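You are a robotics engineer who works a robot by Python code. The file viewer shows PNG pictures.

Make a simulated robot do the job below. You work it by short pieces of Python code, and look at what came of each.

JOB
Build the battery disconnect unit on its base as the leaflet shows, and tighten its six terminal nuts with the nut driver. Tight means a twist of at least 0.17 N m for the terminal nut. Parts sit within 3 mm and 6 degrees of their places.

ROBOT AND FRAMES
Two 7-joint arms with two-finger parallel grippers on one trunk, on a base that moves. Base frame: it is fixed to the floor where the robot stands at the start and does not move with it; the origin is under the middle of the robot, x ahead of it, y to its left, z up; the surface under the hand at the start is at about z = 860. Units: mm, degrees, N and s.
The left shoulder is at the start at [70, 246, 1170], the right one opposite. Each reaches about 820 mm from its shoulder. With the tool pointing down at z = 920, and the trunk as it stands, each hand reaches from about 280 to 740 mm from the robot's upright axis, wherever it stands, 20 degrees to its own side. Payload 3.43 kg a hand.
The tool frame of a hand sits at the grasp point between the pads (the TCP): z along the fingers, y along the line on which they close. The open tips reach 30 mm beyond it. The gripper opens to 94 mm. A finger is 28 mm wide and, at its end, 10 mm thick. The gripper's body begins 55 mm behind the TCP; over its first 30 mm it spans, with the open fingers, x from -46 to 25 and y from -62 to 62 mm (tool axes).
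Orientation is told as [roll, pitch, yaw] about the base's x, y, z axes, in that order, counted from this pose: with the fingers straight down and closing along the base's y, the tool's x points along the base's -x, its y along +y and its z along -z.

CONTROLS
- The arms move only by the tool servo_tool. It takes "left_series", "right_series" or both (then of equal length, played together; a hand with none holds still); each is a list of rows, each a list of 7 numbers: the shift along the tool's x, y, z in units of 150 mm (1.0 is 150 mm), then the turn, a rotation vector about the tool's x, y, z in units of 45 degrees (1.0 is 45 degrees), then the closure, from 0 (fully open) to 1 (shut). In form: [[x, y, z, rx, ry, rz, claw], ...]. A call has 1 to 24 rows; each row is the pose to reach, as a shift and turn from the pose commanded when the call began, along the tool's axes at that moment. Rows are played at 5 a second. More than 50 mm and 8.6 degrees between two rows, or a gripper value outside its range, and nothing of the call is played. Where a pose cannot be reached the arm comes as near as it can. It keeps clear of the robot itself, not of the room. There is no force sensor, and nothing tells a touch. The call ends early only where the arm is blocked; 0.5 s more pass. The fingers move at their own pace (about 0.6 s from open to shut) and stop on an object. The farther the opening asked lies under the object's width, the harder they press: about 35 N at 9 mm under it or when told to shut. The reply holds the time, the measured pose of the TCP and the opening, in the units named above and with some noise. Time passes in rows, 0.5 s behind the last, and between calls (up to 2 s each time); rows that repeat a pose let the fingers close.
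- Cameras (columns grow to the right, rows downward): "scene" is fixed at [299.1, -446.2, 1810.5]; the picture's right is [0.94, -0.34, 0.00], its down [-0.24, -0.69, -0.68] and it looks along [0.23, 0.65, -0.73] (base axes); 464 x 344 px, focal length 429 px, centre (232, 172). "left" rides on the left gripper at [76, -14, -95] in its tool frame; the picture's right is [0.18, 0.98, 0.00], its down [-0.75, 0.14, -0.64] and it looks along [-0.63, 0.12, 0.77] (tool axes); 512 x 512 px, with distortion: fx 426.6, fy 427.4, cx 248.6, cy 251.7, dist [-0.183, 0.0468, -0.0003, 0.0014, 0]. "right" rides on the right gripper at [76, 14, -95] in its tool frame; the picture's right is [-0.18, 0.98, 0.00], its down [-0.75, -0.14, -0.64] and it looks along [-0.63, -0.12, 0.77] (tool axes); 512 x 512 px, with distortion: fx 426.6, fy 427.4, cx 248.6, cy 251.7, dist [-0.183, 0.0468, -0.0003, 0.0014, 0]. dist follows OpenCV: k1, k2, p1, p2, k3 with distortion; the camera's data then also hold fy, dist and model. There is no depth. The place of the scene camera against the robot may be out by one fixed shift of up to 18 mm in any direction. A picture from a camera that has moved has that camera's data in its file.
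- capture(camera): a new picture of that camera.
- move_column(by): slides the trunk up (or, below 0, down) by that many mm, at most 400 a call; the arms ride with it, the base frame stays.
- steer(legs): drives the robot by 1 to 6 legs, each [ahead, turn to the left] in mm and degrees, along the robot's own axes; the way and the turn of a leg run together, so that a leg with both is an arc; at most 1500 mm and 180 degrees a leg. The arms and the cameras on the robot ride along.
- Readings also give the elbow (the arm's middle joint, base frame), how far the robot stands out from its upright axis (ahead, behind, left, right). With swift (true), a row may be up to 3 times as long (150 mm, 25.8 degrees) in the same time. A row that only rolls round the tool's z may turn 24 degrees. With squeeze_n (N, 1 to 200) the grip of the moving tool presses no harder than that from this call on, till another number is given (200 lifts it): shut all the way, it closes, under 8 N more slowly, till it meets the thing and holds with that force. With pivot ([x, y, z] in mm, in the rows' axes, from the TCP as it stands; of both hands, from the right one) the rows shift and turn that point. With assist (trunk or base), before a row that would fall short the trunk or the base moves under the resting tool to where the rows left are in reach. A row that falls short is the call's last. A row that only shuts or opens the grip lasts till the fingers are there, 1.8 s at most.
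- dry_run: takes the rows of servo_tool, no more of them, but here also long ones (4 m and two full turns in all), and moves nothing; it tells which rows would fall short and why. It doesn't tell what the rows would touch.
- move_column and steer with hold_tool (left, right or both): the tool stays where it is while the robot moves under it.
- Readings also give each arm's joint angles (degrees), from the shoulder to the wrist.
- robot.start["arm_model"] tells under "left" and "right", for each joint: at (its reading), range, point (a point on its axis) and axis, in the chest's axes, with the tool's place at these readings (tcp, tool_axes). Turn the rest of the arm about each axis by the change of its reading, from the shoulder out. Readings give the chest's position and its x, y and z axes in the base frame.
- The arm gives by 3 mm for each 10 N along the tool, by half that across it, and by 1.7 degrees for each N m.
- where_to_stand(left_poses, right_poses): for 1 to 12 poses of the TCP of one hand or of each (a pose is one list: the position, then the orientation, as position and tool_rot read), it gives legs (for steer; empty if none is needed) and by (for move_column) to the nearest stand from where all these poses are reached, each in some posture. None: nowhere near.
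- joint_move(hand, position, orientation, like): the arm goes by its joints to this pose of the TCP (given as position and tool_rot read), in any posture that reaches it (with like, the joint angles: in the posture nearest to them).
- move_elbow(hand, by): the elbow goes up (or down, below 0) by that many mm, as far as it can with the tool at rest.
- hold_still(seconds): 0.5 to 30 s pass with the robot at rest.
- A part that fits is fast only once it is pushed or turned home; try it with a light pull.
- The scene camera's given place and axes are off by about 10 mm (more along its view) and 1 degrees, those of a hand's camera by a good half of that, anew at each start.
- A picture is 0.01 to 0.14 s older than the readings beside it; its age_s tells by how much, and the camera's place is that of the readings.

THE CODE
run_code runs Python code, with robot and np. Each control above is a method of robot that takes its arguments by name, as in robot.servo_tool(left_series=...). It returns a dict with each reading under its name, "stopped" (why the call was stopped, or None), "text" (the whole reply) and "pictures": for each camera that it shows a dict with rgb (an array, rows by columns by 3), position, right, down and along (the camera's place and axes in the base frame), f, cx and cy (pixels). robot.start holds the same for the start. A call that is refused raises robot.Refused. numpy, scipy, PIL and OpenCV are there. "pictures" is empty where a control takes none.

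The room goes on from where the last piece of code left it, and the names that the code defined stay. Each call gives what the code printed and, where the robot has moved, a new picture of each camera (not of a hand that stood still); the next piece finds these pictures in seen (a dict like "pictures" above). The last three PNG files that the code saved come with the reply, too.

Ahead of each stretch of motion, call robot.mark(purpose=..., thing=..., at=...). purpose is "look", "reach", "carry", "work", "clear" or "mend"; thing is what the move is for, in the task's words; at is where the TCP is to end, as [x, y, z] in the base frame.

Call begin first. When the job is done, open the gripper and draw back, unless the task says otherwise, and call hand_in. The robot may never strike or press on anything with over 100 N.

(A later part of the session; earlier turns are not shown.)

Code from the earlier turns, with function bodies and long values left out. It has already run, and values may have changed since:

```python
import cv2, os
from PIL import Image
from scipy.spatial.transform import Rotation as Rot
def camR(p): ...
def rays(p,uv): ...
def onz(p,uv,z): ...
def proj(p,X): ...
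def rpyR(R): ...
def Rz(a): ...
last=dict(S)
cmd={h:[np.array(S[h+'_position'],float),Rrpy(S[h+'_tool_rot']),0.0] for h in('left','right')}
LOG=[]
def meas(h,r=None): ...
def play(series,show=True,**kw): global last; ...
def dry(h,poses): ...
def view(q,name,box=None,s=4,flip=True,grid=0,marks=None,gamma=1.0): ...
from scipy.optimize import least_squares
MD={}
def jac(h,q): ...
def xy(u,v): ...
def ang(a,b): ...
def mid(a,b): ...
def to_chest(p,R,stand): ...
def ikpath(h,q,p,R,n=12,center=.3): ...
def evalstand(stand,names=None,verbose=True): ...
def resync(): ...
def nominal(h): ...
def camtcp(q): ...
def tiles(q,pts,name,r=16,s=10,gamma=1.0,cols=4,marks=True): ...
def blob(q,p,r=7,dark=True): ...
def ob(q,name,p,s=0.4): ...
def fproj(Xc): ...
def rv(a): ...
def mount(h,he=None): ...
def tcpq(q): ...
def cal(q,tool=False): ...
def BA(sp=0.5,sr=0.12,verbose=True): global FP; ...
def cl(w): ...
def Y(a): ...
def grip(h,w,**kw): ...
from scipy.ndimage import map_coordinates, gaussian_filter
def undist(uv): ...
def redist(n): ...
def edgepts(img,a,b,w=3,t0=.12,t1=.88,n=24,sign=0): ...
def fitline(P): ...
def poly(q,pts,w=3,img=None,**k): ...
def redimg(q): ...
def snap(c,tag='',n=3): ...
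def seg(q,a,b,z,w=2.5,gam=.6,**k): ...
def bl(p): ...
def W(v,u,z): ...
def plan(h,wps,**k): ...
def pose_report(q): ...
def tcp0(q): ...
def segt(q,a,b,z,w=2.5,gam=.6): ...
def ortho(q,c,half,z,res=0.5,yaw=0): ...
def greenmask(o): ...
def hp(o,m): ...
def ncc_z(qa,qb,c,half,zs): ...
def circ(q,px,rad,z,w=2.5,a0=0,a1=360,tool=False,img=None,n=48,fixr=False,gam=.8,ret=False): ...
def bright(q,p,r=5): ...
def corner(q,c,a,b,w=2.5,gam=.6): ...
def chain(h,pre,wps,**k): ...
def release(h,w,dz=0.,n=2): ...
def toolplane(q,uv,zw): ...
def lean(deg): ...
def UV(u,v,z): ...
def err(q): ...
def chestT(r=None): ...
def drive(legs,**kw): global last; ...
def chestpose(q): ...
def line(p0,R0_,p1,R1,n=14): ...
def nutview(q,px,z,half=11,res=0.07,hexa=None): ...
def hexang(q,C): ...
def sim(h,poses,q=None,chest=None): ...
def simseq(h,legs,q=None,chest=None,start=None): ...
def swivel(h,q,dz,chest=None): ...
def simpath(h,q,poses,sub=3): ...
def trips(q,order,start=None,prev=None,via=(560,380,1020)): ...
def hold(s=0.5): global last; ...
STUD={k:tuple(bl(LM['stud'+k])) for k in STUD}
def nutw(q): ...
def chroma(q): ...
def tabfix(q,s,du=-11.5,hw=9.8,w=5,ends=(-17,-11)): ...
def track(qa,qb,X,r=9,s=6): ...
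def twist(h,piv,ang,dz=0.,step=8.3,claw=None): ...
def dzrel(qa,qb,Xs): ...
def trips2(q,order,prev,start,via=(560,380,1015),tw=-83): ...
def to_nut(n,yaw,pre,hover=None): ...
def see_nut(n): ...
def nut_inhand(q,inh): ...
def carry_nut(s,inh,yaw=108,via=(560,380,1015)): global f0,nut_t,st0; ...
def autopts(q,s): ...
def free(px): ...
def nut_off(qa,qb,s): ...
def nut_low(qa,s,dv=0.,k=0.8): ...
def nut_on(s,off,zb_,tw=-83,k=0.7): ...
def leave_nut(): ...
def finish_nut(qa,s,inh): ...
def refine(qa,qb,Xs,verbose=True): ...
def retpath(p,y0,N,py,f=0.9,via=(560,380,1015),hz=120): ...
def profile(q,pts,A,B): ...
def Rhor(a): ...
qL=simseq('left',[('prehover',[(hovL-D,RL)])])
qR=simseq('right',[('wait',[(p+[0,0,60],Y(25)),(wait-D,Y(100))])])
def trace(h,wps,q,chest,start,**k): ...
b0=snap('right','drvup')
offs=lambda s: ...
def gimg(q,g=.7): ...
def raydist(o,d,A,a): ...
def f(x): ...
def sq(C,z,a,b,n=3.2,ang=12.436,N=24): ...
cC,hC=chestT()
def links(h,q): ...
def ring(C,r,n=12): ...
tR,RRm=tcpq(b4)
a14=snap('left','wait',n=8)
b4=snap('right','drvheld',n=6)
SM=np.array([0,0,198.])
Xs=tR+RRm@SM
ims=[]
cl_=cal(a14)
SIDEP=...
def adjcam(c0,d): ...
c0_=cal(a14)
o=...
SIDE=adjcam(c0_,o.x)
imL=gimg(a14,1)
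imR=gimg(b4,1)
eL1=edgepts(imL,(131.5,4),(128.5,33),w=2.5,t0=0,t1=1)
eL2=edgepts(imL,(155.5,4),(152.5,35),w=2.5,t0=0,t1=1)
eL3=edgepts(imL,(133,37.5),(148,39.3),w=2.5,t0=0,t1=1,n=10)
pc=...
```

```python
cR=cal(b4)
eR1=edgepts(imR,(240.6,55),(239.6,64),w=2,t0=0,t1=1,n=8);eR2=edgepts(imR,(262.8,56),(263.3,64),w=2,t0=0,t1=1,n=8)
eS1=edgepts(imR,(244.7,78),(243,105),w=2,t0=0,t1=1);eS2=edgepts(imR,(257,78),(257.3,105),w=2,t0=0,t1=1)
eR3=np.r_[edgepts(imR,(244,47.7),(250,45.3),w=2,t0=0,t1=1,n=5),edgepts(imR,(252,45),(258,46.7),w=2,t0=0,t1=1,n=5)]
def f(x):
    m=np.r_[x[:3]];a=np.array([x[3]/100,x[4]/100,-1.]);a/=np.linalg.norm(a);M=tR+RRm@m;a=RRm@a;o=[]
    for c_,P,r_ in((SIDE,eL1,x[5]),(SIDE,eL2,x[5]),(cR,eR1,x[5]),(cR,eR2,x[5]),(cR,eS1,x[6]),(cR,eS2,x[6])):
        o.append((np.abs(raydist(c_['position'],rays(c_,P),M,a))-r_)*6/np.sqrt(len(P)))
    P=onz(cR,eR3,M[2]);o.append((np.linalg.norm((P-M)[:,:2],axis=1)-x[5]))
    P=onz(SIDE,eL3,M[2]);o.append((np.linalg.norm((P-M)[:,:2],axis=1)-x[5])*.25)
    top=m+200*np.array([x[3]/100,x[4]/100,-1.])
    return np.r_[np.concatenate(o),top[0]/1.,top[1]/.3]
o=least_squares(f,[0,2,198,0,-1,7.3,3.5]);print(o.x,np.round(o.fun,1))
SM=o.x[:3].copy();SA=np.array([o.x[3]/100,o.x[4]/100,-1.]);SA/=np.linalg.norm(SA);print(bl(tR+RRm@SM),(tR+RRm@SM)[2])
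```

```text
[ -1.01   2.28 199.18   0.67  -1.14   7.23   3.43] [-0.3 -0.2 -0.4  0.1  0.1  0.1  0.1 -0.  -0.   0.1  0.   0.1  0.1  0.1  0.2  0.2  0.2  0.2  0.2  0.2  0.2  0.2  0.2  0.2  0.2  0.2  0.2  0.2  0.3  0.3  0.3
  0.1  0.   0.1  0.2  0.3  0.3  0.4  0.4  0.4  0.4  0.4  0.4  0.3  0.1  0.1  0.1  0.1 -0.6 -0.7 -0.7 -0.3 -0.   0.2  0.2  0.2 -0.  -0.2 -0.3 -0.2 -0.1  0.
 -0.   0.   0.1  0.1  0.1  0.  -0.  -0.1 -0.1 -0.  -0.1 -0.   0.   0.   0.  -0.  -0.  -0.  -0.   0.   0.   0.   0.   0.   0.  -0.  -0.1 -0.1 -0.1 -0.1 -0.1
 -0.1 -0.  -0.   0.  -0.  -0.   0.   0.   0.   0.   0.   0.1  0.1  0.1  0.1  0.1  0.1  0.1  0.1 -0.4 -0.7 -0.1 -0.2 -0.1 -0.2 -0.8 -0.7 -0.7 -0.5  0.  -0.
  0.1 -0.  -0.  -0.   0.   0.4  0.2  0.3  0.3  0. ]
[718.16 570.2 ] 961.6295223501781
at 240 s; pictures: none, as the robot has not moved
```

```python
def tipof(q):
    t,R=tcpq(q);return t+R@SM
def dpose(P,yaw):
    R=Y(yaw);return (np.array(P,float)-R@SM,R,1.0)
DS={'tip':cmd['right'][0]+cmd['right'][1]@SM,'yaw':13.}
def dpath(wps,astep=20.,step=30.,ease=True):
    """wps: list of (tip,yaw[,step]); linear in tip and yaw"""
    P=[DS['tip']]+[np.array(w[0],float) for w in wps];A=[DS['yaw']]+[w[1] for w in wps]
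    L=[max(np.linalg.norm(P[i+1]-P[i])/(wps[i][2] if len(wps[i])>2 else step),abs(A[i+1]-A[i])/astep,1e-3) for i in range(len(wps))]
    s=np.r_[0,np.cumsum(L)];T=s[-1];n=int(np.ceil(T+(1 if ease and T>2.5 else 0)-1e-6));n=max(n,1);w=np.ones(n)
    if ease and T>2.5: w[0]=w[-1]=.5
    us=np.cumsum(w)/w.sum()*T;P=np.array(P)
    return [(np.array([np.interp(u,s,P[:,k]) for k in range(3)]),float(np.interp(u,s,A))) for u in us]
def dposes(tp): return [dpose(*x) for x in tp]
def dplay(tp,show=True,**kw):
    r=play({'right':dposes(tp)},show=show,**kw)
    if r['stopped']:
        t,R=meas('right');DS['tip']=t+R@SM;y=rpyR(R)[2];DS['yaw']=min([y-360,y,y+360],key=lambda a:min(abs(a-x[1]) for x in tp))
    else: DS['tip'],DS['yaw']=np.array(tp[-1][0]),tp[-1][1]
    return r
print(MD['right']['lim'])
for k in STUD:
    for y1 in (250,270):
        tp=dpath([(W(*STUD[k],948),y1)]);ps=dposes(tp);q_,t_=sim('right',ps);print(k,y1,len(ps),t_,'|',dry('right',ps))
```

```text
[[ -66.  170.]
 [ -23.  147.]
 [-147.  147.]
 [   2.  144.]
 [-164.  164.]
 [-164.  164.]
 [-172.  172.]]
BL 250 13 J [  91.    1.  118.   80.  -23. -161.  -67.] elbow [ 539.  515. 1186.] min z 1186 margin 3 (J6) perr 0 | right hand would fall short: row 10, 11, 12, 13 (row 10: the arm would meet the robot's body; short by 2.0 mm and 82.0 degrees; another posture of the arm reaches the last pose; with assist the robot looks for a place from which the rows are in reach)
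BL 270 14 J [  90.    1.  118.   80.  -22. -163.  -85.] elbow [ 538.  515. 1184.] min z 1184 margin 1 (J6) perr 0 | right hand would fall short: row 10, 11, 12, 13, 14 (row 10: the arm would meet the robot's body; short by 2.0 mm and 81.0 degrees; another posture of the arm reaches the last pose; with assist the robot looks for a place from which the rows are in reach)
BM 250 13 J [  90.   23.  117.  102.  -14. -159.  -65.] elbow [ 588.  418. 1183.] min z 1183 margin 5 (J6) perr 0 | right hand would fall short: row 10, 11, 12, 13 (row 10: joint 1, 7 at its end (1 is at the shoulder); short by 2.0 mm and 67.0 degrees; another posture of the arm reaches the last pose; with assist the robot looks for a place from which the rows are in reach)
BM 270 14 J [  89.   23.  119.  102.  -11. -163.  -82.] elbow [ 587.  420. 1178.] min z 1178 margin 1 (J6) perr 0 | right hand would fall short: row 10, 11, 12, 13, 14 (row 10: joint 1, 7 at its end (1 is at the shoulder); short by 3.0 mm and 66.0 degrees; another posture of the arm reaches the last pose; with assist the robot looks for a place from which the rows are in reach)
BR 250 13 J [  90.   30.  118.  107.  -12. -159.  -67.] elbow [ 595.  385. 1183.] min z 1183 margin 5 (J6) perr 0 | right hand would fall short: row 10, 11, 12, 13 (row 10: joint 1, 7 at its end (1 is at the shoulder); short by 3.0 mm and 69.0 degrees; another posture of the arm reaches the last pose; with assist the robot looks for a place from which the rows are in reach)
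BR 270 14 J [  88.   29.  120.  108.   -8. -164.  -82.] elbow [ 595.  388. 1176.] min z 1176 margin 0 (J6) perr 0 | right hand would fall short: row 10, 11, 12, 13, 14 (row 10: joint 1, 7 at its end (1 is at the shoulder); short by 2.0 mm and 68.0 degrees; another posture of the arm reaches the last pose; with assist the robot looks for a place from which the rows are in reach)
FL 250 13 J [  91.    0.  116.   92.  -20. -156.  -56.] elbow [ 534.  520. 1190.] min z 1190 margin 8 (J6) perr 0 | right hand would fall short: row 10, 11, 12, 13 (row 10: joint 1, 7 at its end (1 is at the shoulder); short by 3.0 mm and 82.0 degrees; another posture of the arm reaches the last pose; with assist the robot looks for a place from which the rows are in reach)
FL 270 14 J [  90.   -1.  118.   92.  -16. -163.  -70.] elbow [ 532.  523. 1181.] min z 1181 margin 1 (J6) perr 0 | right hand would fall short: row 10, 11, 12, 13, 14 (row 10: the arm would meet the robot's body; short by 3.0 mm and 81.0 degrees; another posture of the arm reaches the last pose; with assist the robot looks for a place from which the rows are in reach)
FM 250 13 J [  91.   21.  118.  114.  -12. -153.  -55.] elbow [ 584.  428. 1190.] min z 1190 margin 11 (J6) perr 0 | right hand would fall short: row 10, 11, 12, 13 (row 10: joint 1, 7 at its end (1 is at the shoulder); short by 5.0 mm and 86.0 degrees; another posture of the arm reaches the last pose; with assist the robot looks for a place from which the rows are in reach)
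FM 270 14 J [  89.   20.  120.  114.   -7. -161.  -68.] elbow [ 583.  434. 1179.] min z 1179 margin 3 (J6) perr 0 | right hand would fall short: row 10, 11, 12, 13, 14 (row 10: joint 1, 7 at its end (1 is at the shoulder); short by 4.0 mm and 84.0 degrees; another posture of the arm reaches the last pose; with assist the robot looks for a place from which the rows are in reach)
FR 250 13 J [  91.   28.  119.  120.   -9. -153.  -56.] elbow [ 593.  394. 1190.] min z 1190 margin 11 (J6) perr 0 | right hand would fall short: row 10, 11, 12, 13 (row 10: joint 1, 7 at its end (1 is at the shoulder); short by 4.0 mm and 88.0 degrees; another posture of the arm reaches the last pose; with assist the robot looks for a place from which the rows are in reach)
FR 270 14 J [  89.   26.  121.  120.   -4. -160.  -69.] elbow [ 593.  401. 1179.] min z 1179 margin 4 (J6) perr 0 | right hand would fall short: row 10, 11, 12, 13, 14 (row 10: joint 1, 7 at its end (1 is at the shoulder); short by 5.0 mm and 86.0 degrees; another posture of the arm reaches the last pose; with assist the robot looks for a place from which the rows are in reach)
at 240 s; pictures: scene
```

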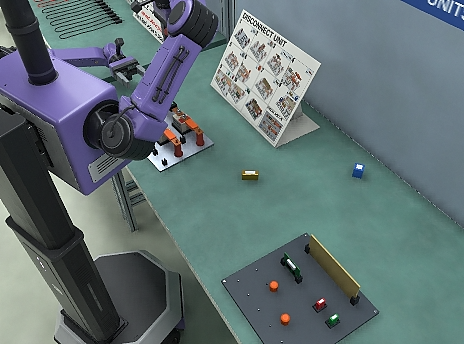

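```python
def drows(tp):
    p0,R0,_=cmd['right'];o=[]
    for P,y in tp:
        p_,R_,c_=dpose(P,y);o.append([float(x) for x in np.r_[R0.T@(p_-p0)/150,0,0,-(y-DS['yaw'])/45,c_]])
    return o
def ddry(tp):
    if len(tp)>24: tp=[tp[int(round(i))] for i in np.linspace(0,len(tp)-1,24)]
    return robot.dry_run(right_series=drows(tp))['text']
def dplay(tp,show=True,**kw):
    global last
    n=len(tp);sz=int(np.ceil(n/np.ceil(n/24)))
    for i in range(0,n,sz):
        part=tp[i:i+sz];r=robot.servo_tool(right_series=drows(part),**kw);last={**last,**r}
        DS['tip'],DS['yaw']=np.array(part[-1][0],float),part[-1][1];cmd['right']=list(dpose(*part[-1]))
        if r['stopped']: print('STOPPED',r['stopped'],r['text']);break
    if show:
        t,R=meas('right');e=Rot.from_matrix(R@cmd['right'][1].T).as_rotvec(degrees=True)
        print(f"t={r['time_s']} yaw {DS['yaw']:.0f} tip cmd",bl(DS['tip']),round(DS['tip'][2],1),'tcp err',t-cmd['right'][0],'rot err',e,'w',last['right_gripper_width'],'J',last['right_joint angles'])
    return r
print(np.abs(cmd['right'][1]-Y(13)).max(),last["right joints allow a turn about the tool's z of"])
for k in STUD:
    for y1 in (250,270):
        tp=dpath([(W(*STUD[k],948),y1)]);print(k,y1,len(tp),ddry(tp))
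```

```text
0.0 [100.0, -340.0]
BL 250 13 every row is in reach
BL 270 14 every row is in reach
BM 250 13 every row is in reach
BM 270 14 every row is in reach
BR 250 13 every row is in reach
BR 270 14 every row is in reach
FL 250 13 every row is in reach
FL 270 14 every row is in reach
FM 250 13 every row is in reach
FM 270 14 every row is in reach
FR 250 13 every row is in reach
FR 270 14 every row is in reach
at 240 s; pictures: scene
```

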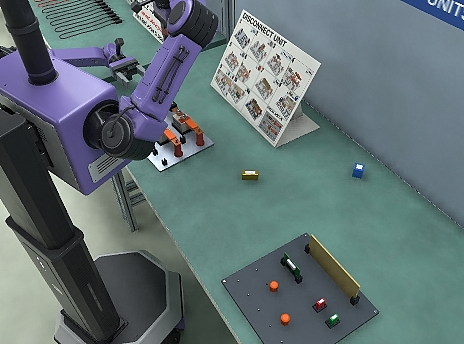

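```python
for k in ('BL','FR'):
    P=W(*STUD[k],945)
    tp=dpath([(P,200),(P,270),(P,-70)],astep=10,ease=False);ps=dposes(tp);Rb=Rz(hC)
    Q=simpath('right',np.array(last['right_joint angles']),[(Rb.T@(p_[0]-cC),Rb.T@p_[1]) for p_ in ps])
    for (P_,y),q_ in list(zip(tp,Q))[25::3]: print(k,round(y),q_.round(),links('right',q_)[3].round())
```

```text
BL 268 [  89.    1.  119.   80.  -22. -164.  -83.] [ 538.  516. 1180.]
BL 238 [  93.    3.  114.   80.  -28. -152.  -63.] [ 542.  509. 1197.]
BL 209 [  98.    5.  108.   80.  -30. -142.  -42.] [ 544.  500. 1219.]
BL 179 [ 104.    6.  101.   80.  -30. -132.  -20.] [ 544.  491. 1243.]
BL 149 [ 109.    7.   94.   80.  -29. -124.    3.] [ 540.  483. 1268.]
BL 119 [ 115.    8.   87.   80.  -26. -117.   27.] [ 533.  476. 1293.]
BL 89 [ 121.    7.   80.   81.  -23. -110.   51.] [ 522.  470. 1317.]
BL 59 [ 127.    6.   73.   81.  -19. -104.   75.] [ 506.  467. 1339.]
BL 29 [133.   4.  66.  81. -14. -98.  99.] [ 487.  465. 1361.]
BL 0 [139.   1.  59.  81.  -7. -93. 122.] [ 464.  467. 1379.]
BL -30 [145.  -3.  53.  81.  -0. -90. 146.] [ 438.  470. 1394.]
BL -60 [149.  -7.  46.  81.   8. -87. 169.] [ 411.  476. 1404.]
FR 268 [  88.   27.  121.  120.   -6. -158.  -68.] [ 593.  399. 1178.]
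FR 238 [  93.   29.  117.  120.  -12. -148.  -49.] [ 594.  389. 1197.]
FR 209 [  99.   31.  111.  120.  -17. -138.  -29.] [ 592.  376. 1221.]
FR 179 [ 106.   33.  105.  120.  -20. -129.   -7.] [ 588.  363. 1247.]
FR 149 [ 113.   35.   98.  120.  -21. -122.   15.] [ 580.  351. 1273.]
FR 119 [ 121.   35.   91.  120.  -21. -115.   39.] [ 570.  340. 1298.]
FR 89 [ 128.   35.   84.  120.  -21. -108.   62.] [ 556.  330. 1323.]
FR 59 [ 136.   34.   77.  121.  -19. -102.   86.] [ 539.  323. 1347.]
FR 29 [143.  33.  70. 121. -17. -96. 110.] [ 517.  318. 1371.]
FR 0 [151.  30.  63. 121. -14. -90. 132.] [ 492.  316. 1395.]
FR -30 [159.  25.  56. 121.  -9. -85. 154.] [ 460.  316. 1417.]
FR -60 [170.  17.  47. 121.   1. -78. 171.] [ 404.  324. 1444.]
at 240 s; pictures: none, as the robot has not moved
```

```python
Y0=215.
P=W(*STUD['BL'],945)
tp=dpath([(P,Y0)],astep=20)
robot.mark(purpose='carry',thing='nut driver to the back-left terminal nut',at=[float(x) for x in dpose(P,Y0)[0]])
try:
    dplay(tp)
except robot.Refused as e:
    print('refused',e)
def look(tag,k,n=4,show=True,zt=932):
    global qL,qR
    qL=snap('left',tag,n=n);qR=snap('right',tag,n=n);T=tipof(qR)
    print('tip fused',bl(T),T[2].round(2),'minus stud',bl(T)-np.array(STUD[k]),'left err',err(qL),'chest',last['chest position'])
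    if show:
        C=W(*STUD[k],zt);pc=proj(SIDE,C);r_=26
        i1=view(qL,None,(pc[0]-r_,pc[1]-r_-4,pc[0]+r_,pc[1]+r_-4),s=12,flip=False,grid=10,marks=proj(SIDE,np.r_[[C],ring(T,7.2,8)]),gamma=.8)
        pc=proj(cal(qR),T);i2=view(qR,None,(pc[0]-39,pc[1]-39,pc[0]+39,pc[1]+39),s=8,flip=False,grid=10,marks=proj(cal(qR),ring(W(*STUD[k],zt-8),7.5,8)))
        h_=min(len(i1),len(i2));Image.fromarray(np.hstack([i1[:h_],i2[:h_]])).save('a.png')
    return T
T=look('BLhover','BL')
```

```text
refused row 1 steps farther than a row can; nothing moved
tip fused [718.16 570.2 ] 961.63 minus stud [ 33.28 -50.06] left err [-1.78 -0.42 -1.63] chest [113.0, 502.3, 1169.2]
at 240 s; pictures: scene, a.png
```

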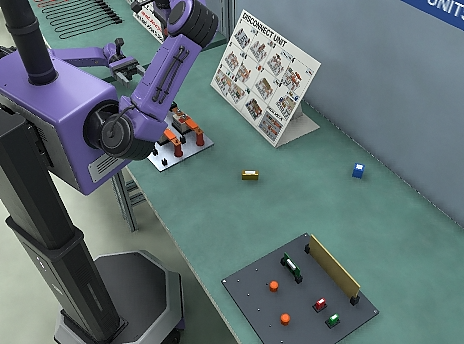

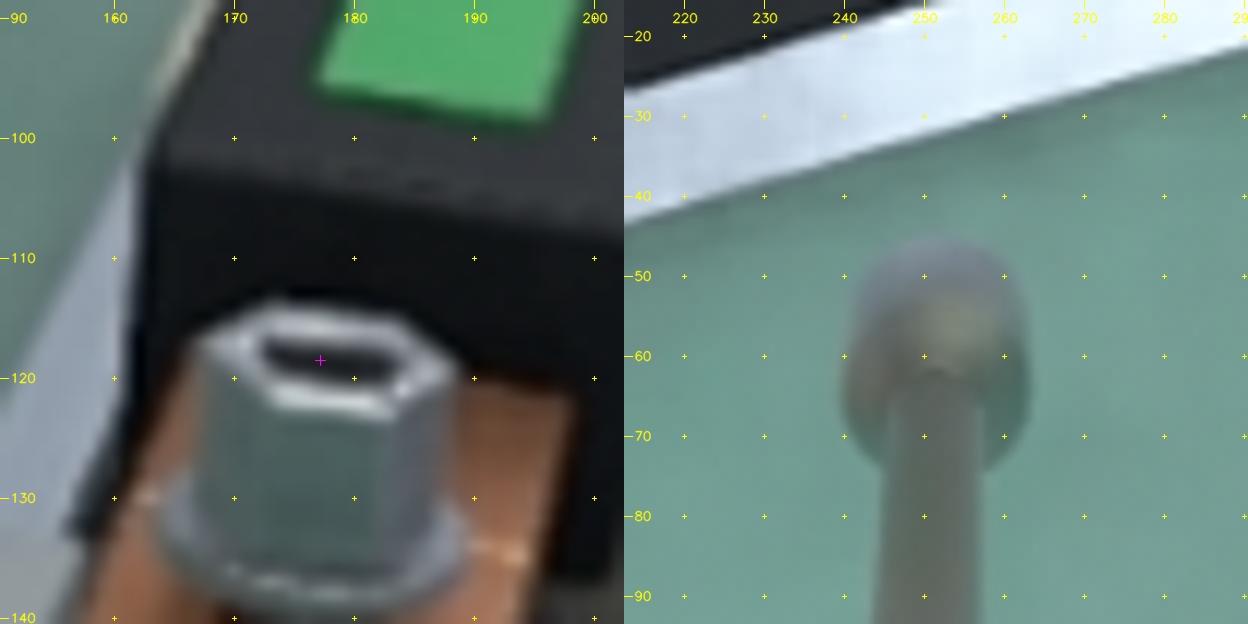

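```python
tp=dpath([(P,Y0)],astep=17)
dplay(tp,swift=True)
T=look('BLhover','BL')
```

```text
t=243.0 yaw 215 tip cmd [684.87 620.26] 945.0 tcp err [-2.6   1.72 -1.58] rot err [0.16 0.48 0.1 ] w 30.2 J [98.9, 4.8, 106.9, 79.2, -30.3, -139.4, -50.8]
tip fused [681.93 622.9 ] 943.74 minus stud [-2.94  2.64] left err [-1.26 -1.03 -1.14] chest [113.4, 500.8, 1168.2]
at 243 s; pictures: scene, right, a.png
```

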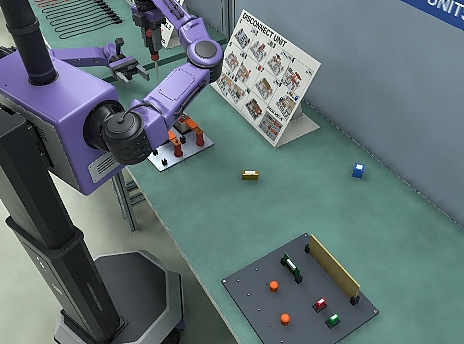

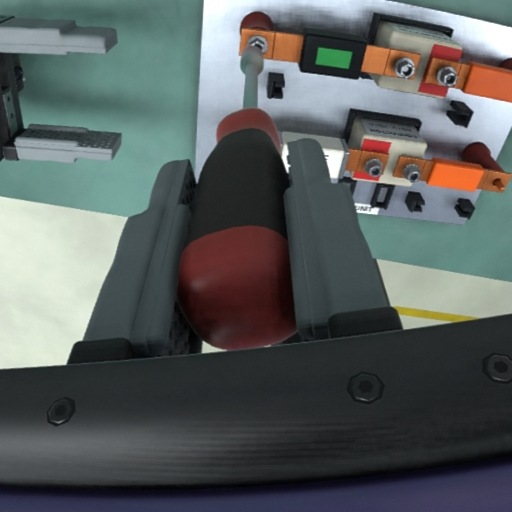

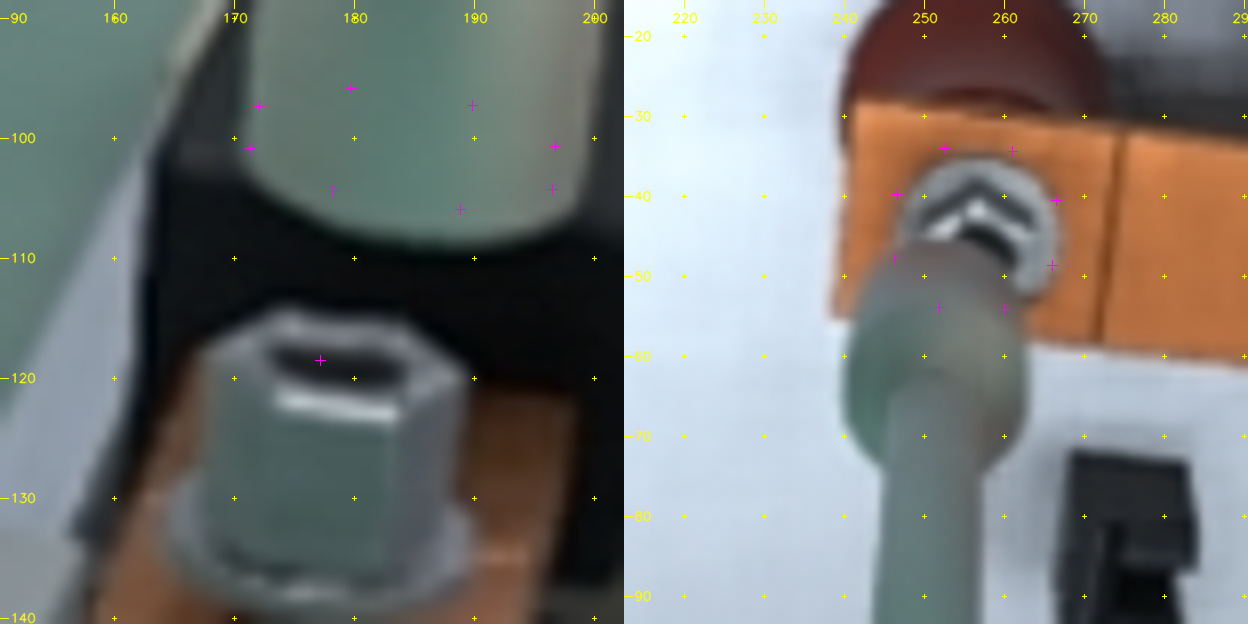

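```python
def dv(v,u,z=0): return W(v,u,z)-W(0,0,0)
OFF=dv(3.0,-2.5,1.0)
P=W(*STUD['BL'],935.5)+OFF
dplay(dpath([(P+[0,0,4],Y0,6),(P,Y0,4)],ease=False))
T=look('BLlow','BL')
```

```text
t=244.0 yaw 215 tip cmd [687.87 617.76] 936.5 tcp err [-1.72  1.67 -1.88] rot err [ 0.16  0.48 -0.  ] w 30.2 J [97.6, 5.6, 106.9, 80.2, -31.8, -138.7, -51.4]
tip fused [685.86 619.78] 935.09 minus stud [ 0.98 -0.48] left err [-1.39 -1.13 -1.09] chest [113.2, 500.7, 1168.2]
at 244 s; pictures: scene, right, a.png
```

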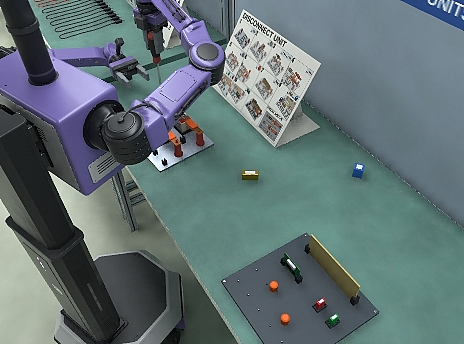

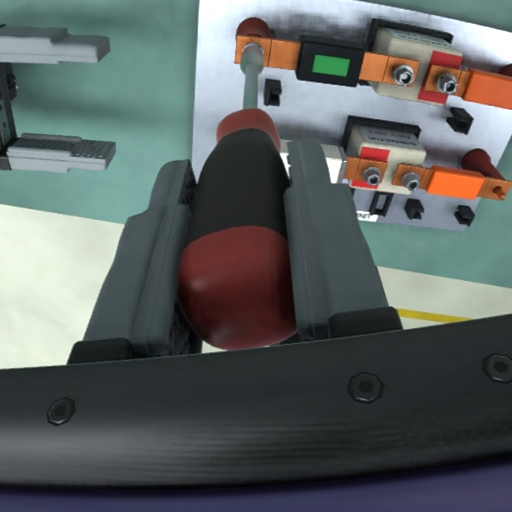

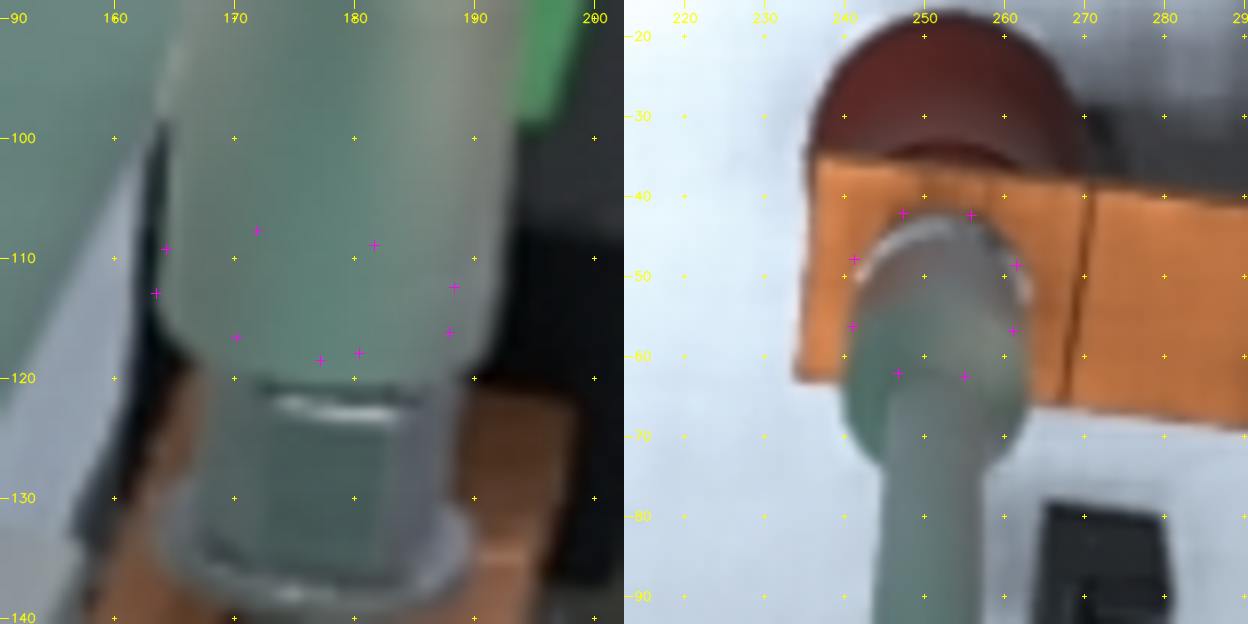

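```python
OFF=OFF+dv(-0.4,0.1)
P=W(*STUD['BL'],930)+OFF
robot.mark(purpose='work',thing='back-left terminal nut',at=[float(x) for x in dpose(P,Y0)[0]])
dplay(dpath([(P,Y0,2)],ease=False))
T=look('BLon','BL')
```

```text
t=245.0 yaw 215 tip cmd [687.47 617.86] 931.0 tcp err [-1.81  2.3   2.72] rot err [0.39 0.15 0.  ] w 30.2 J [97.4, 5.5, 106.8, 80.4, -32.5, -138.4, -51.5]
tip fused [685.95 621.34] 933.59 minus stud [1.07 1.08] left err [-2.35 -1.27 -0.18] chest [111.6, 499.6, 1169.0]
at 245 s; pictures: scene, left, a.png
```

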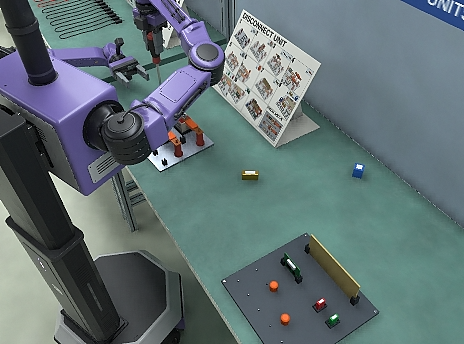

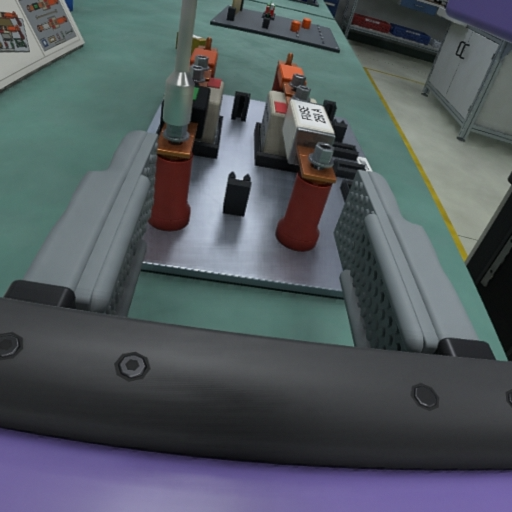

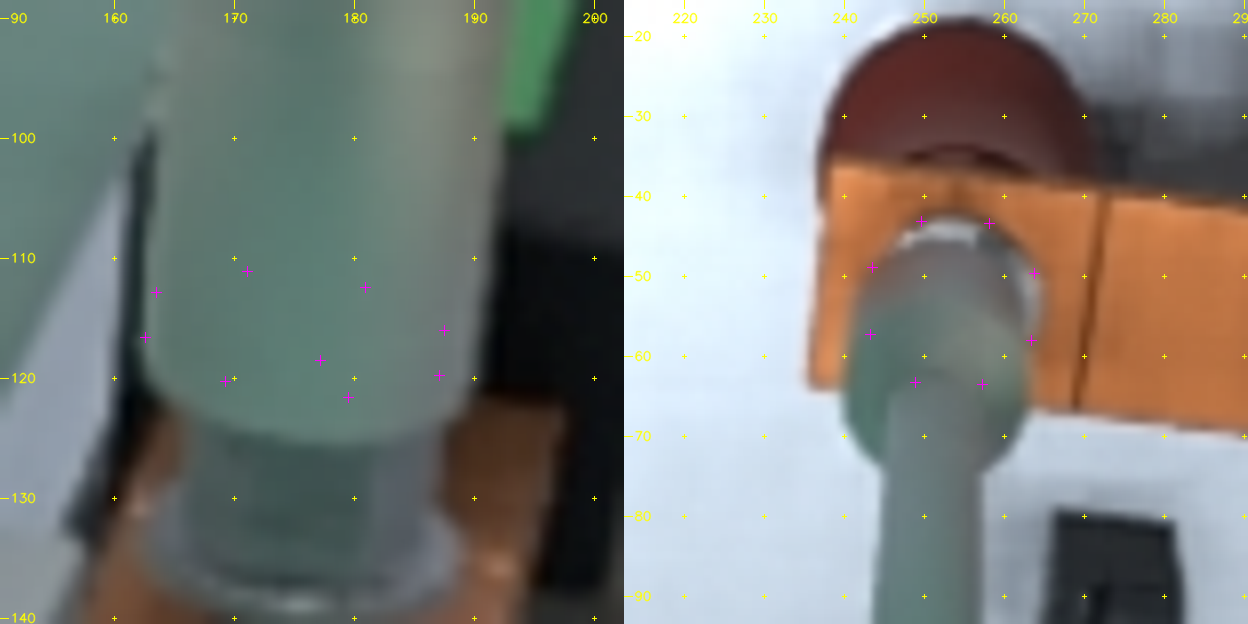

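```python
OFF=OFF+dv(-0.2,-1.0)
P=W(*STUD['BL'],931)+OFF
dplay(dpath([(P,Y0-8),(P,Y0-64)],astep=8,ease=False))
T=look('BLturn1','BL')
```

```text
t=247.2 yaw 151 tip cmd [687.27 616.86] 932.0 tcp err [-2.8   1.45  1.32] rot err [0.27 0.08 0.1 ] w 30.2 J [109.4, 8.1, 92.4, 80.9, -30.4, -120.6, -1.4]
tip fused [685.3  620.25] 933.11 minus stud [ 0.42 -0.  ] left err [-2.31 -0.8  -0.59] chest [111.5, 500.9, 1168.1]
at 247 s; pictures: scene, right, a.png
```

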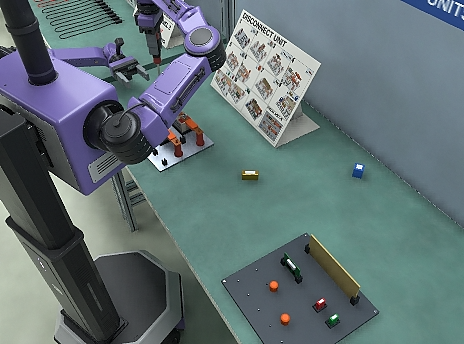

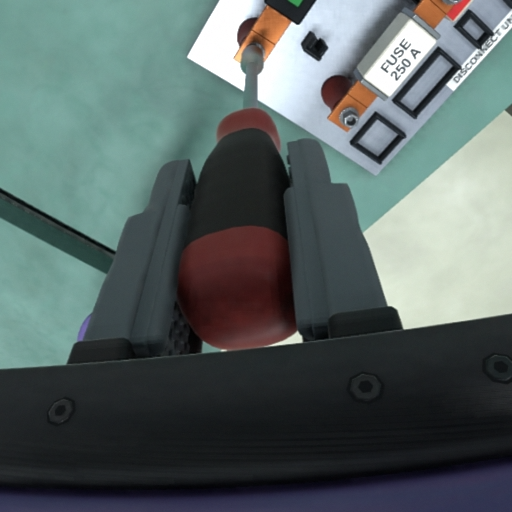

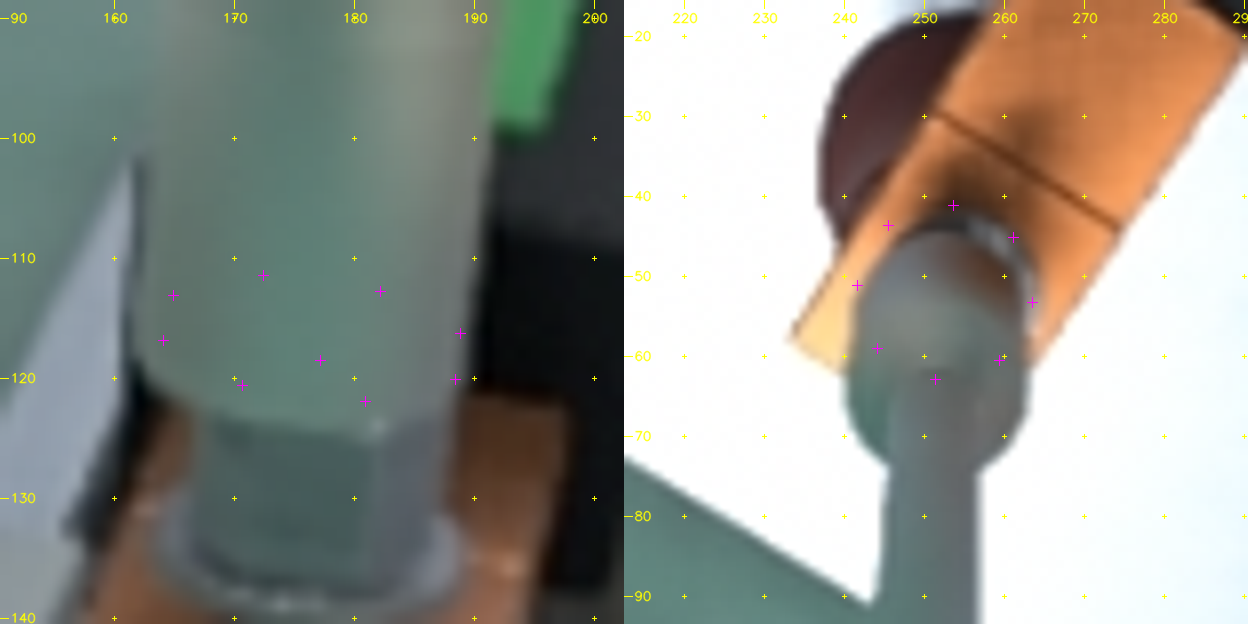

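```python
def bytag(tag,cam): return [q for q in LOG if q['tag']==tag and q['cam']==cam][-1]
SREF=a14
def sidecam(q):
    """side camera pose for picture q, from the shift of fixed features against the reference"""
    d=[];pts=[(238,190),(240,105),(300,232),(170,218),(335,110),(240,222)]
    for x,y in pts:
        U=8;r=10;s=4
        def patch(qq,r_):
            g=np.arange(-r_*U,r_*U+1)/U;A,B=np.meshgrid(g+x,g+y);return cv2.remap(qq['rgb'].astype(np.float32),A.astype(np.float32),B.astype(np.float32),cv2.INTER_CUBIC)
        m=cv2.matchTemplate(patch(q,r+s),patch(SREF,r),cv2.TM_CCOEFF_NORMED);_,sc_,_,loc=cv2.minMaxLoc(m);d.append(np.r_[np.array(loc)/U-s,sc_])
    d=np.array(d);X=onz(SIDE,np.array(pts,float),880)
    ok=d[:,2]>.85
    o=least_squares(lambda x:np.r_[(proj(adjcam(SIDE,x),X[ok])-np.array(pts)[ok]-d[ok,:2]).ravel()/.15,x[:3]/.7,x[3:]/.05],np.zeros(6),loss='soft_l1')
    return adjcam(SIDE,o.x)
def sockL(q,T,c_=None):
    """socket mouth as the side camera sees it: lateral offset (along +v) and height, for the given u"""
    c_=c_ or sidecam(q);im=gimg(q,.8);d=T-c_['position'];d[2]=0;d/=np.linalg.norm(d);n=np.array([-d[1],d[0],0]);T=np.array(T,float)
    for it in range(2):
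        off=[];
        for sg in(1,-1):
            a,b=proj(c_,np.array([T+sg*7.5*n+[0,0,3],T+sg*7.5*n+[0,0,17]]));Pp=edgepts(im,a,b,w=3 if it==0 else 1.75,t0=0,t1=1,n=14)
            r=rays(c_,Pp);s=((T-c_['position'])@d)/(r@d);off.append(np.median((c_['position']+r*s[:,None]-T)@n))
        T=T+np.mean(off)*n;wd=off[0]-off[1]
    A=np.radians(np.linspace(-35,35,11));zs=[]
    for a in A:
        X=T-7.5*(np.cos(a)*d+np.sin(a)*n);p0_=proj(c_,X);p1_=proj(c_,X+[0,0,1.]);os_=np.arange(-3,3.01,.1);c=p0_+os_[:,None]*(p1_-p0_)
        g=np.linalg.norm([np.gradient(map_coordinates(im[...,k],c.T[::-1],order=3,prefilter=False)) for k in range(3)],axis=0);zs.append(os_[g.argmax()])
    return T+[0,0,np.median(zs)],wd
def flangeR(q,k,zf,rad=7.3,span=50):
    c_=cal(q);C=W(*STUD[k],zf);d=c_['position']-C;a=np.degrees(np.arctan2(d[1],d[0]))
    pc,C,r_,rms=circ(q,proj(c_,C),rad,zf,a0=a-span,a1=a+span,fixr=True,w=2.25,n=24,gam=.7);return C,rms
for tag in ['BLhover','BLlow','BLon','BLturn1']:
    q=bytag(tag,'right');T=tipof(q);C,rms=flangeR(q,'BL',923.7);TL,wd=sockL(bytag(tag,'left'),T)
    print(tag,'fused',bl(T)-STUD['BL'],T[2].round(2),'flange',bl(C)-STUD['BL'],round(rms,2),'tip-flange',bl(T)-bl(C),'| left',bl(TL)-STUD['BL'],TL[2].round(2),round(wd,2))
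q=bytag('BLhover','right')
for k in ['BM','BR','FM','FR']:
    pc,C,r_,rms=circ(q,proj(cal(q),W(*STUD[k],923.7)),7.3,923.7,gam=.7);print(k,bl(C)-STUD[k],r_,rms)
```

```text
BLhover fused [-2.94  2.64] 943.74 flange [-1.17 -0.28] 0.06 tip-flange [-1.77  2.92] | left [-3.12  2.62] 942.44 15.22
BLlow fused [ 0.98 -0.48] 935.09 flange [-0.28 -1.12] 0.08 tip-flange [1.27 0.64] | left [ 0.41 -0.54] 933.19 15.61
BLon fused [1.07 1.08] 933.59 flange [ 0.03 -0.57] 0.12 tip-flange [1.05 1.65] | left [0.3 1. ] 932.19 15.29
BLturn1 fused [ 0.42 -0.  ] 933.11 flange [-0.88  0.11] 0.12 tip-flange [ 1.3  -0.12] | left [1.08 0.06] 932.11 15.29
BM [-0.15 -0.26] 7.067342555539984 0.1735815278957631
BR [-0.9  -1.07] 7.3489723262477735 0.17644944710645483
FM [-0.54 -0.92] 7.666104665888982 0.14629523099535557
FR [-0.51 -0.66] 7.649986448734248 0.24451195066402676
at 247 s; pictures: none, as the robot has not moved
```

```python
SM=np.array([-1.35,2.25,200.5]);DS['tip']=cmd['right'][0]+cmd['right'][1]@SM
def hexfit(q,c_,C,show=None):
    """hexagon angle (world heading of a corner, mod 60) and centre, from the bright top ring"""
    g=gimg(q,1).mean(2);best=[]
    ts=np.linspace(-2.4,2.4,9)[:,None]
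    def sc(x):
        a=x[0];C_=C+[x[1],x[2],0];s=0
        for k in range(6):
            n=np.radians(a+30+60*k);N=np.array([np.cos(n),np.sin(n),0]);T_=np.array([-N[1],N[0],0])
            f_=lambda r,w:map_coordinates(g,proj(c_,C_+r*N+w*ts*T_).T[::-1],order=3,prefilter=False).sum()
            s+=2*f_(4.2,1)-f_(5.7,1.2)-f_(2.6,.6)
        return -s
    from scipy.optimize import minimize
    r=min([minimize(sc,[a,0,0],method='Nelder-Mead',options=dict(initial_simplex=np.array([[a,0,0],[a+6,0,0],[a,.5,0],[a,0,.5]]),xatol=.05,fatol=.5)) for a in(0,20,40)],key=lambda r:r.fun)
    return r.x[0]%60,C+[r.x[1],r.x[2],0]
def hexpts(C,a,r=5.77): return np.array([C+r*np.array([np.cos(np.radians(a+60*i)),np.sin(np.radians(a+60*i)),0]) for i in range(6)])
ims=[]
for k in ['BL','FL','BM','FM','BR','FR']:
    C=W(*STUD[k],932);a,C1=hexfit(a14,SIDE,C);o=f'{k} left {a:.0f} {bl(C1)-STUD[k]}'
    for tag,q in(('b0',b0),('hover',bytag('BLhover','right')),('turn1',bytag('BLturn1','right'))):
        pc=proj(cal(q),C)
        if 10<pc[0]<500 and 10<pc[1]<200:
            a2,C2=hexfit(q,cal(q),C);o+=f' | {tag} {a2:.0f} {bl(C2)-STUD[k]}'
    print(o)
    pc=proj(SIDE,C);ims.append(view(a14,None,(pc[0]-16,pc[1]-10,pc[0]+16,pc[1]+22),s=14,flip=False,marks=proj(SIDE,hexpts(C1,a)),gamma=.8)[:440,:440])
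Image.fromarray(np.vstack([np.hstack(ims[:3]),np.hstack(ims[3:])])).save('a.png')
```

```text
BL left 27 [-0.5  -0.18] | b0 26 [-0.54  0.08] | hover 25 [-1.1  -0.27] | turn1 18 [ 1.  -0.9]
FL left 29 [-0.34  0.25] | hover 8 [0.17 0.23] | turn1 27 [-1.04  0.19]
BM left 34 [ 0.25 -0.18] | b0 26 [0.02 0.2 ] | hover 27 [-0.43 -0.39]
FM left 51 [-0.14 -0.4 ] | hover 26 [-0.29 -0.65]
BR left 39 [ 0.02 -1.25] | b0 26 [-0.38 -0.21] | hover 28 [-0.82 -1.  ]
FR left 31 [-0.07 -1.21] | hover 46 [-0.58 -0.6 ]
at 247 s; pictures: a.png
```

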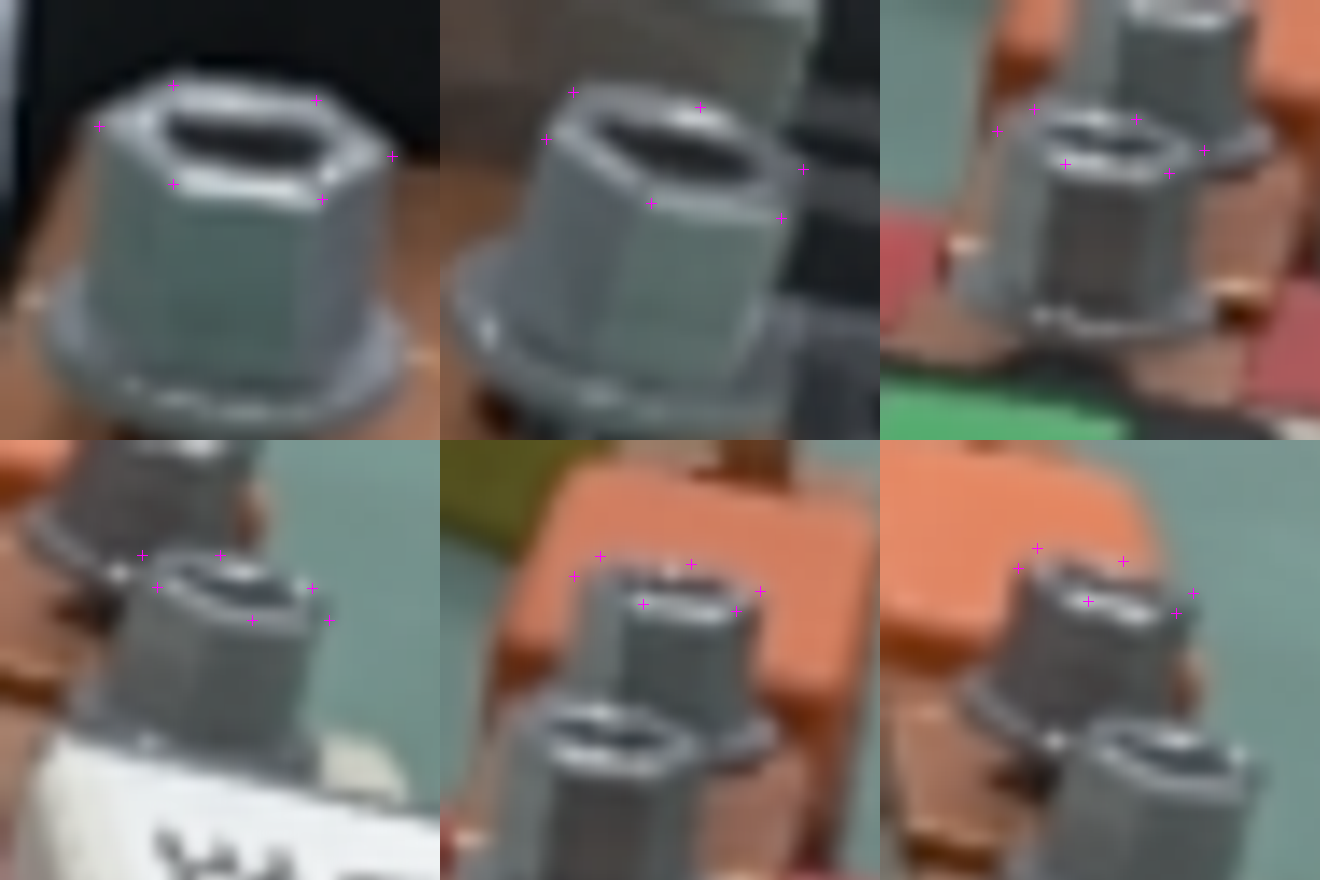

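```python
NUT={k:np.array(STUD[k],float) for k in STUD}
NUT['BL']=NUT['BL']+[-0.5,-0.3]
def meas2(tag,k,ztop=932.,show=True,n=5):
    """socket minus nut, from both cameras"""
    global qL,qR,cS
    qL=snap('left',tag,n=n);qR=snap('right',tag,n=n);T=tipof(qR);cS=sidecam(qL)
    C,rms=flangeR(qR,k,ztop-8.3,rad=7.2);TL,wd=sockL(qL,T,cS)
    print(f'{tag}: fused',bl(T)-NUT[k],T[2].round(2),'| right tip-flange',bl(T)-bl(C),round(rms,2),'| left v',(bl(TL)-NUT[k])[0].round(2),'z',TL[2].round(2),'wd',round(wd,1))
    if show:
        C0=W(*NUT[k],ztop);pc=proj(cS,C0);r_=22
        i1=view(qL,None,(pc[0]-r_,pc[1]-r_+4,pc[0]+r_,pc[1]+r_+4),s=14,flip=False,grid=10,marks=proj(cS,np.r_[[C0],ring(TL,7.5,8)]),gamma=.8)
        pc=proj(cal(qR),T);i2=view(qR,None,(pc[0]-r_,pc[1]-r_,pc[0]+r_,pc[1]+r_),s=14,flip=False,grid=10,marks=proj(cal(qR),ring(C,7.2,8)))
        h_=min(len(i1),len(i2));Image.fromarray(np.hstack([i1[:h_],i2[:h_]])).save('a.png')
    return T,TL,C
print(bl(DS['tip'])-NUT['BL'],DS['tip'][2])
OFF=dv(2.2,-2.3,1.4)
P=W(*NUT['BL'],0)+OFF
dplay(dpath([(DS['tip']*[1,1,0]+[0,0,940],151,5),(P+[0,0,940],206),(P+[0,0,935],206,2.5)],astep=8.3,ease=False))
T,TL,C=meas2('BLlow2','BL')
```

```text
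[ 2.69 -2.83] 930.6832224218119
t=250.1 yaw 206 tip cmd [686.57 617.66] 936.4 tcp err [-3.03  2.3  -1.4 ] rot err [ 0.18  0.09 -0.2 ] w 30.2 J [99.2, 5.9, 104.9, 80.5, -32.1, -136.1, -43.8]
BLlow2: fused [0.26 0.32] 935.1 | right tip-flange [-0.17  0.34] 0.1 | left v 0.24 z 933.6 wd 15.3
at 250 s; pictures: scene, right, a.png
```

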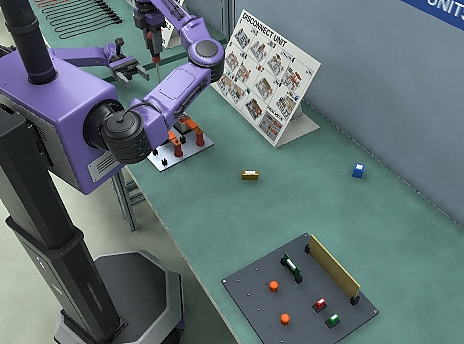

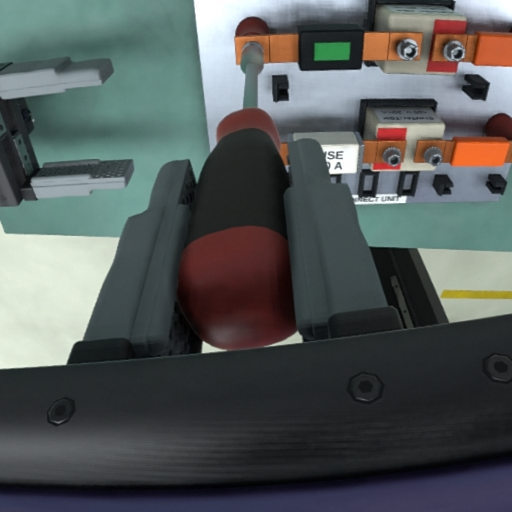

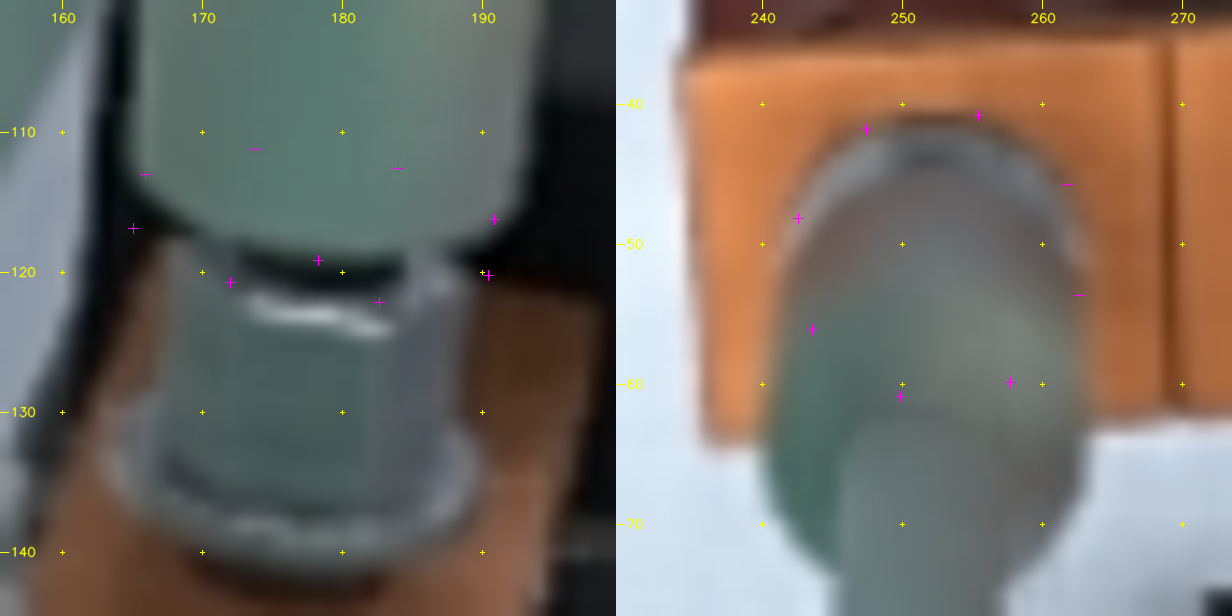

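```python
OFF=OFF+dv(-0.15,-0.3);P=W(*NUT['BL'],0)+OFF
dplay(dpath([(P+[0,0,929.5],206,2)],ease=False))
T,TL,C=meas2('BLon2','BL')
```

```text
t=251.2 yaw 206 tip cmd [686.42 617.36] 930.9 tcp err [-3.38  2.03  0.7 ] rot err [ 0.31  0.04 -0.2 ] w 30.2 J [98.7, 6.1, 104.9, 81.0, -32.9, -135.6, -44.0]
BLon2: fused [0.28 0.9 ] 932.23 | right tip-flange [0.4  0.65] 0.06 | left v 0.85 z 932.53 wd 15.7
at 251 s; pictures: scene, right, a.png
```

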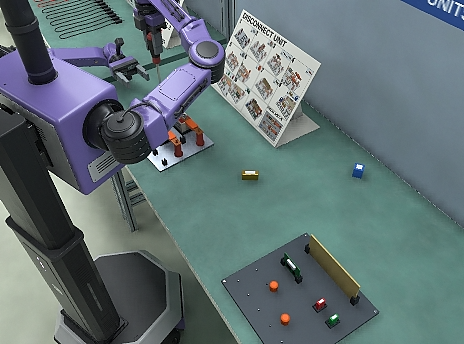

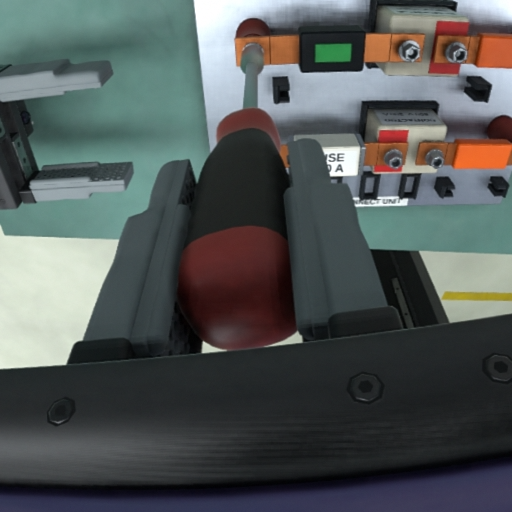

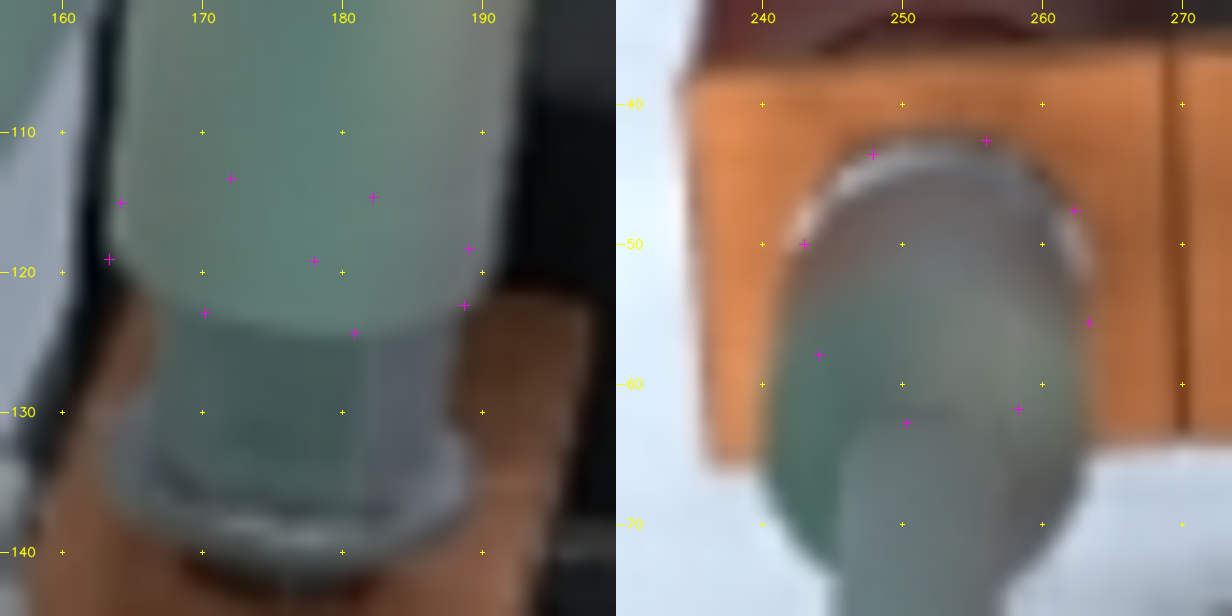

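```python
OFF=OFF+dv(-0.5,0.);P=W(*NUT['BL'],0)+OFF
dplay(dpath([(DS['tip']*[1,1,0]+[0,0,938.5],206,4),(P+[0,0,938],176),(P+[0,0,933.8],176,2.2)],astep=8.3,ease=False))
T,TL,C=meas2('BLlow3','BL')
```

```text
t=253.3 yaw 176 tip cmd [685.92 617.36] 935.2 tcp err [-3.28  2.55 -1.3 ] rot err [0.01 0.1  0.1 ] w 30.2 J [104.4, 7.1, 98.6, 80.7, -31.5, -128.0, -20.4]
BLlow3: fused [-0.95  0.39] 933.95 | right tip-flange [-0.64  0.35] 0.1 | left v -0.83 z 933.35 wd 15.4
at 253 s; pictures: scene, right, a.png
```

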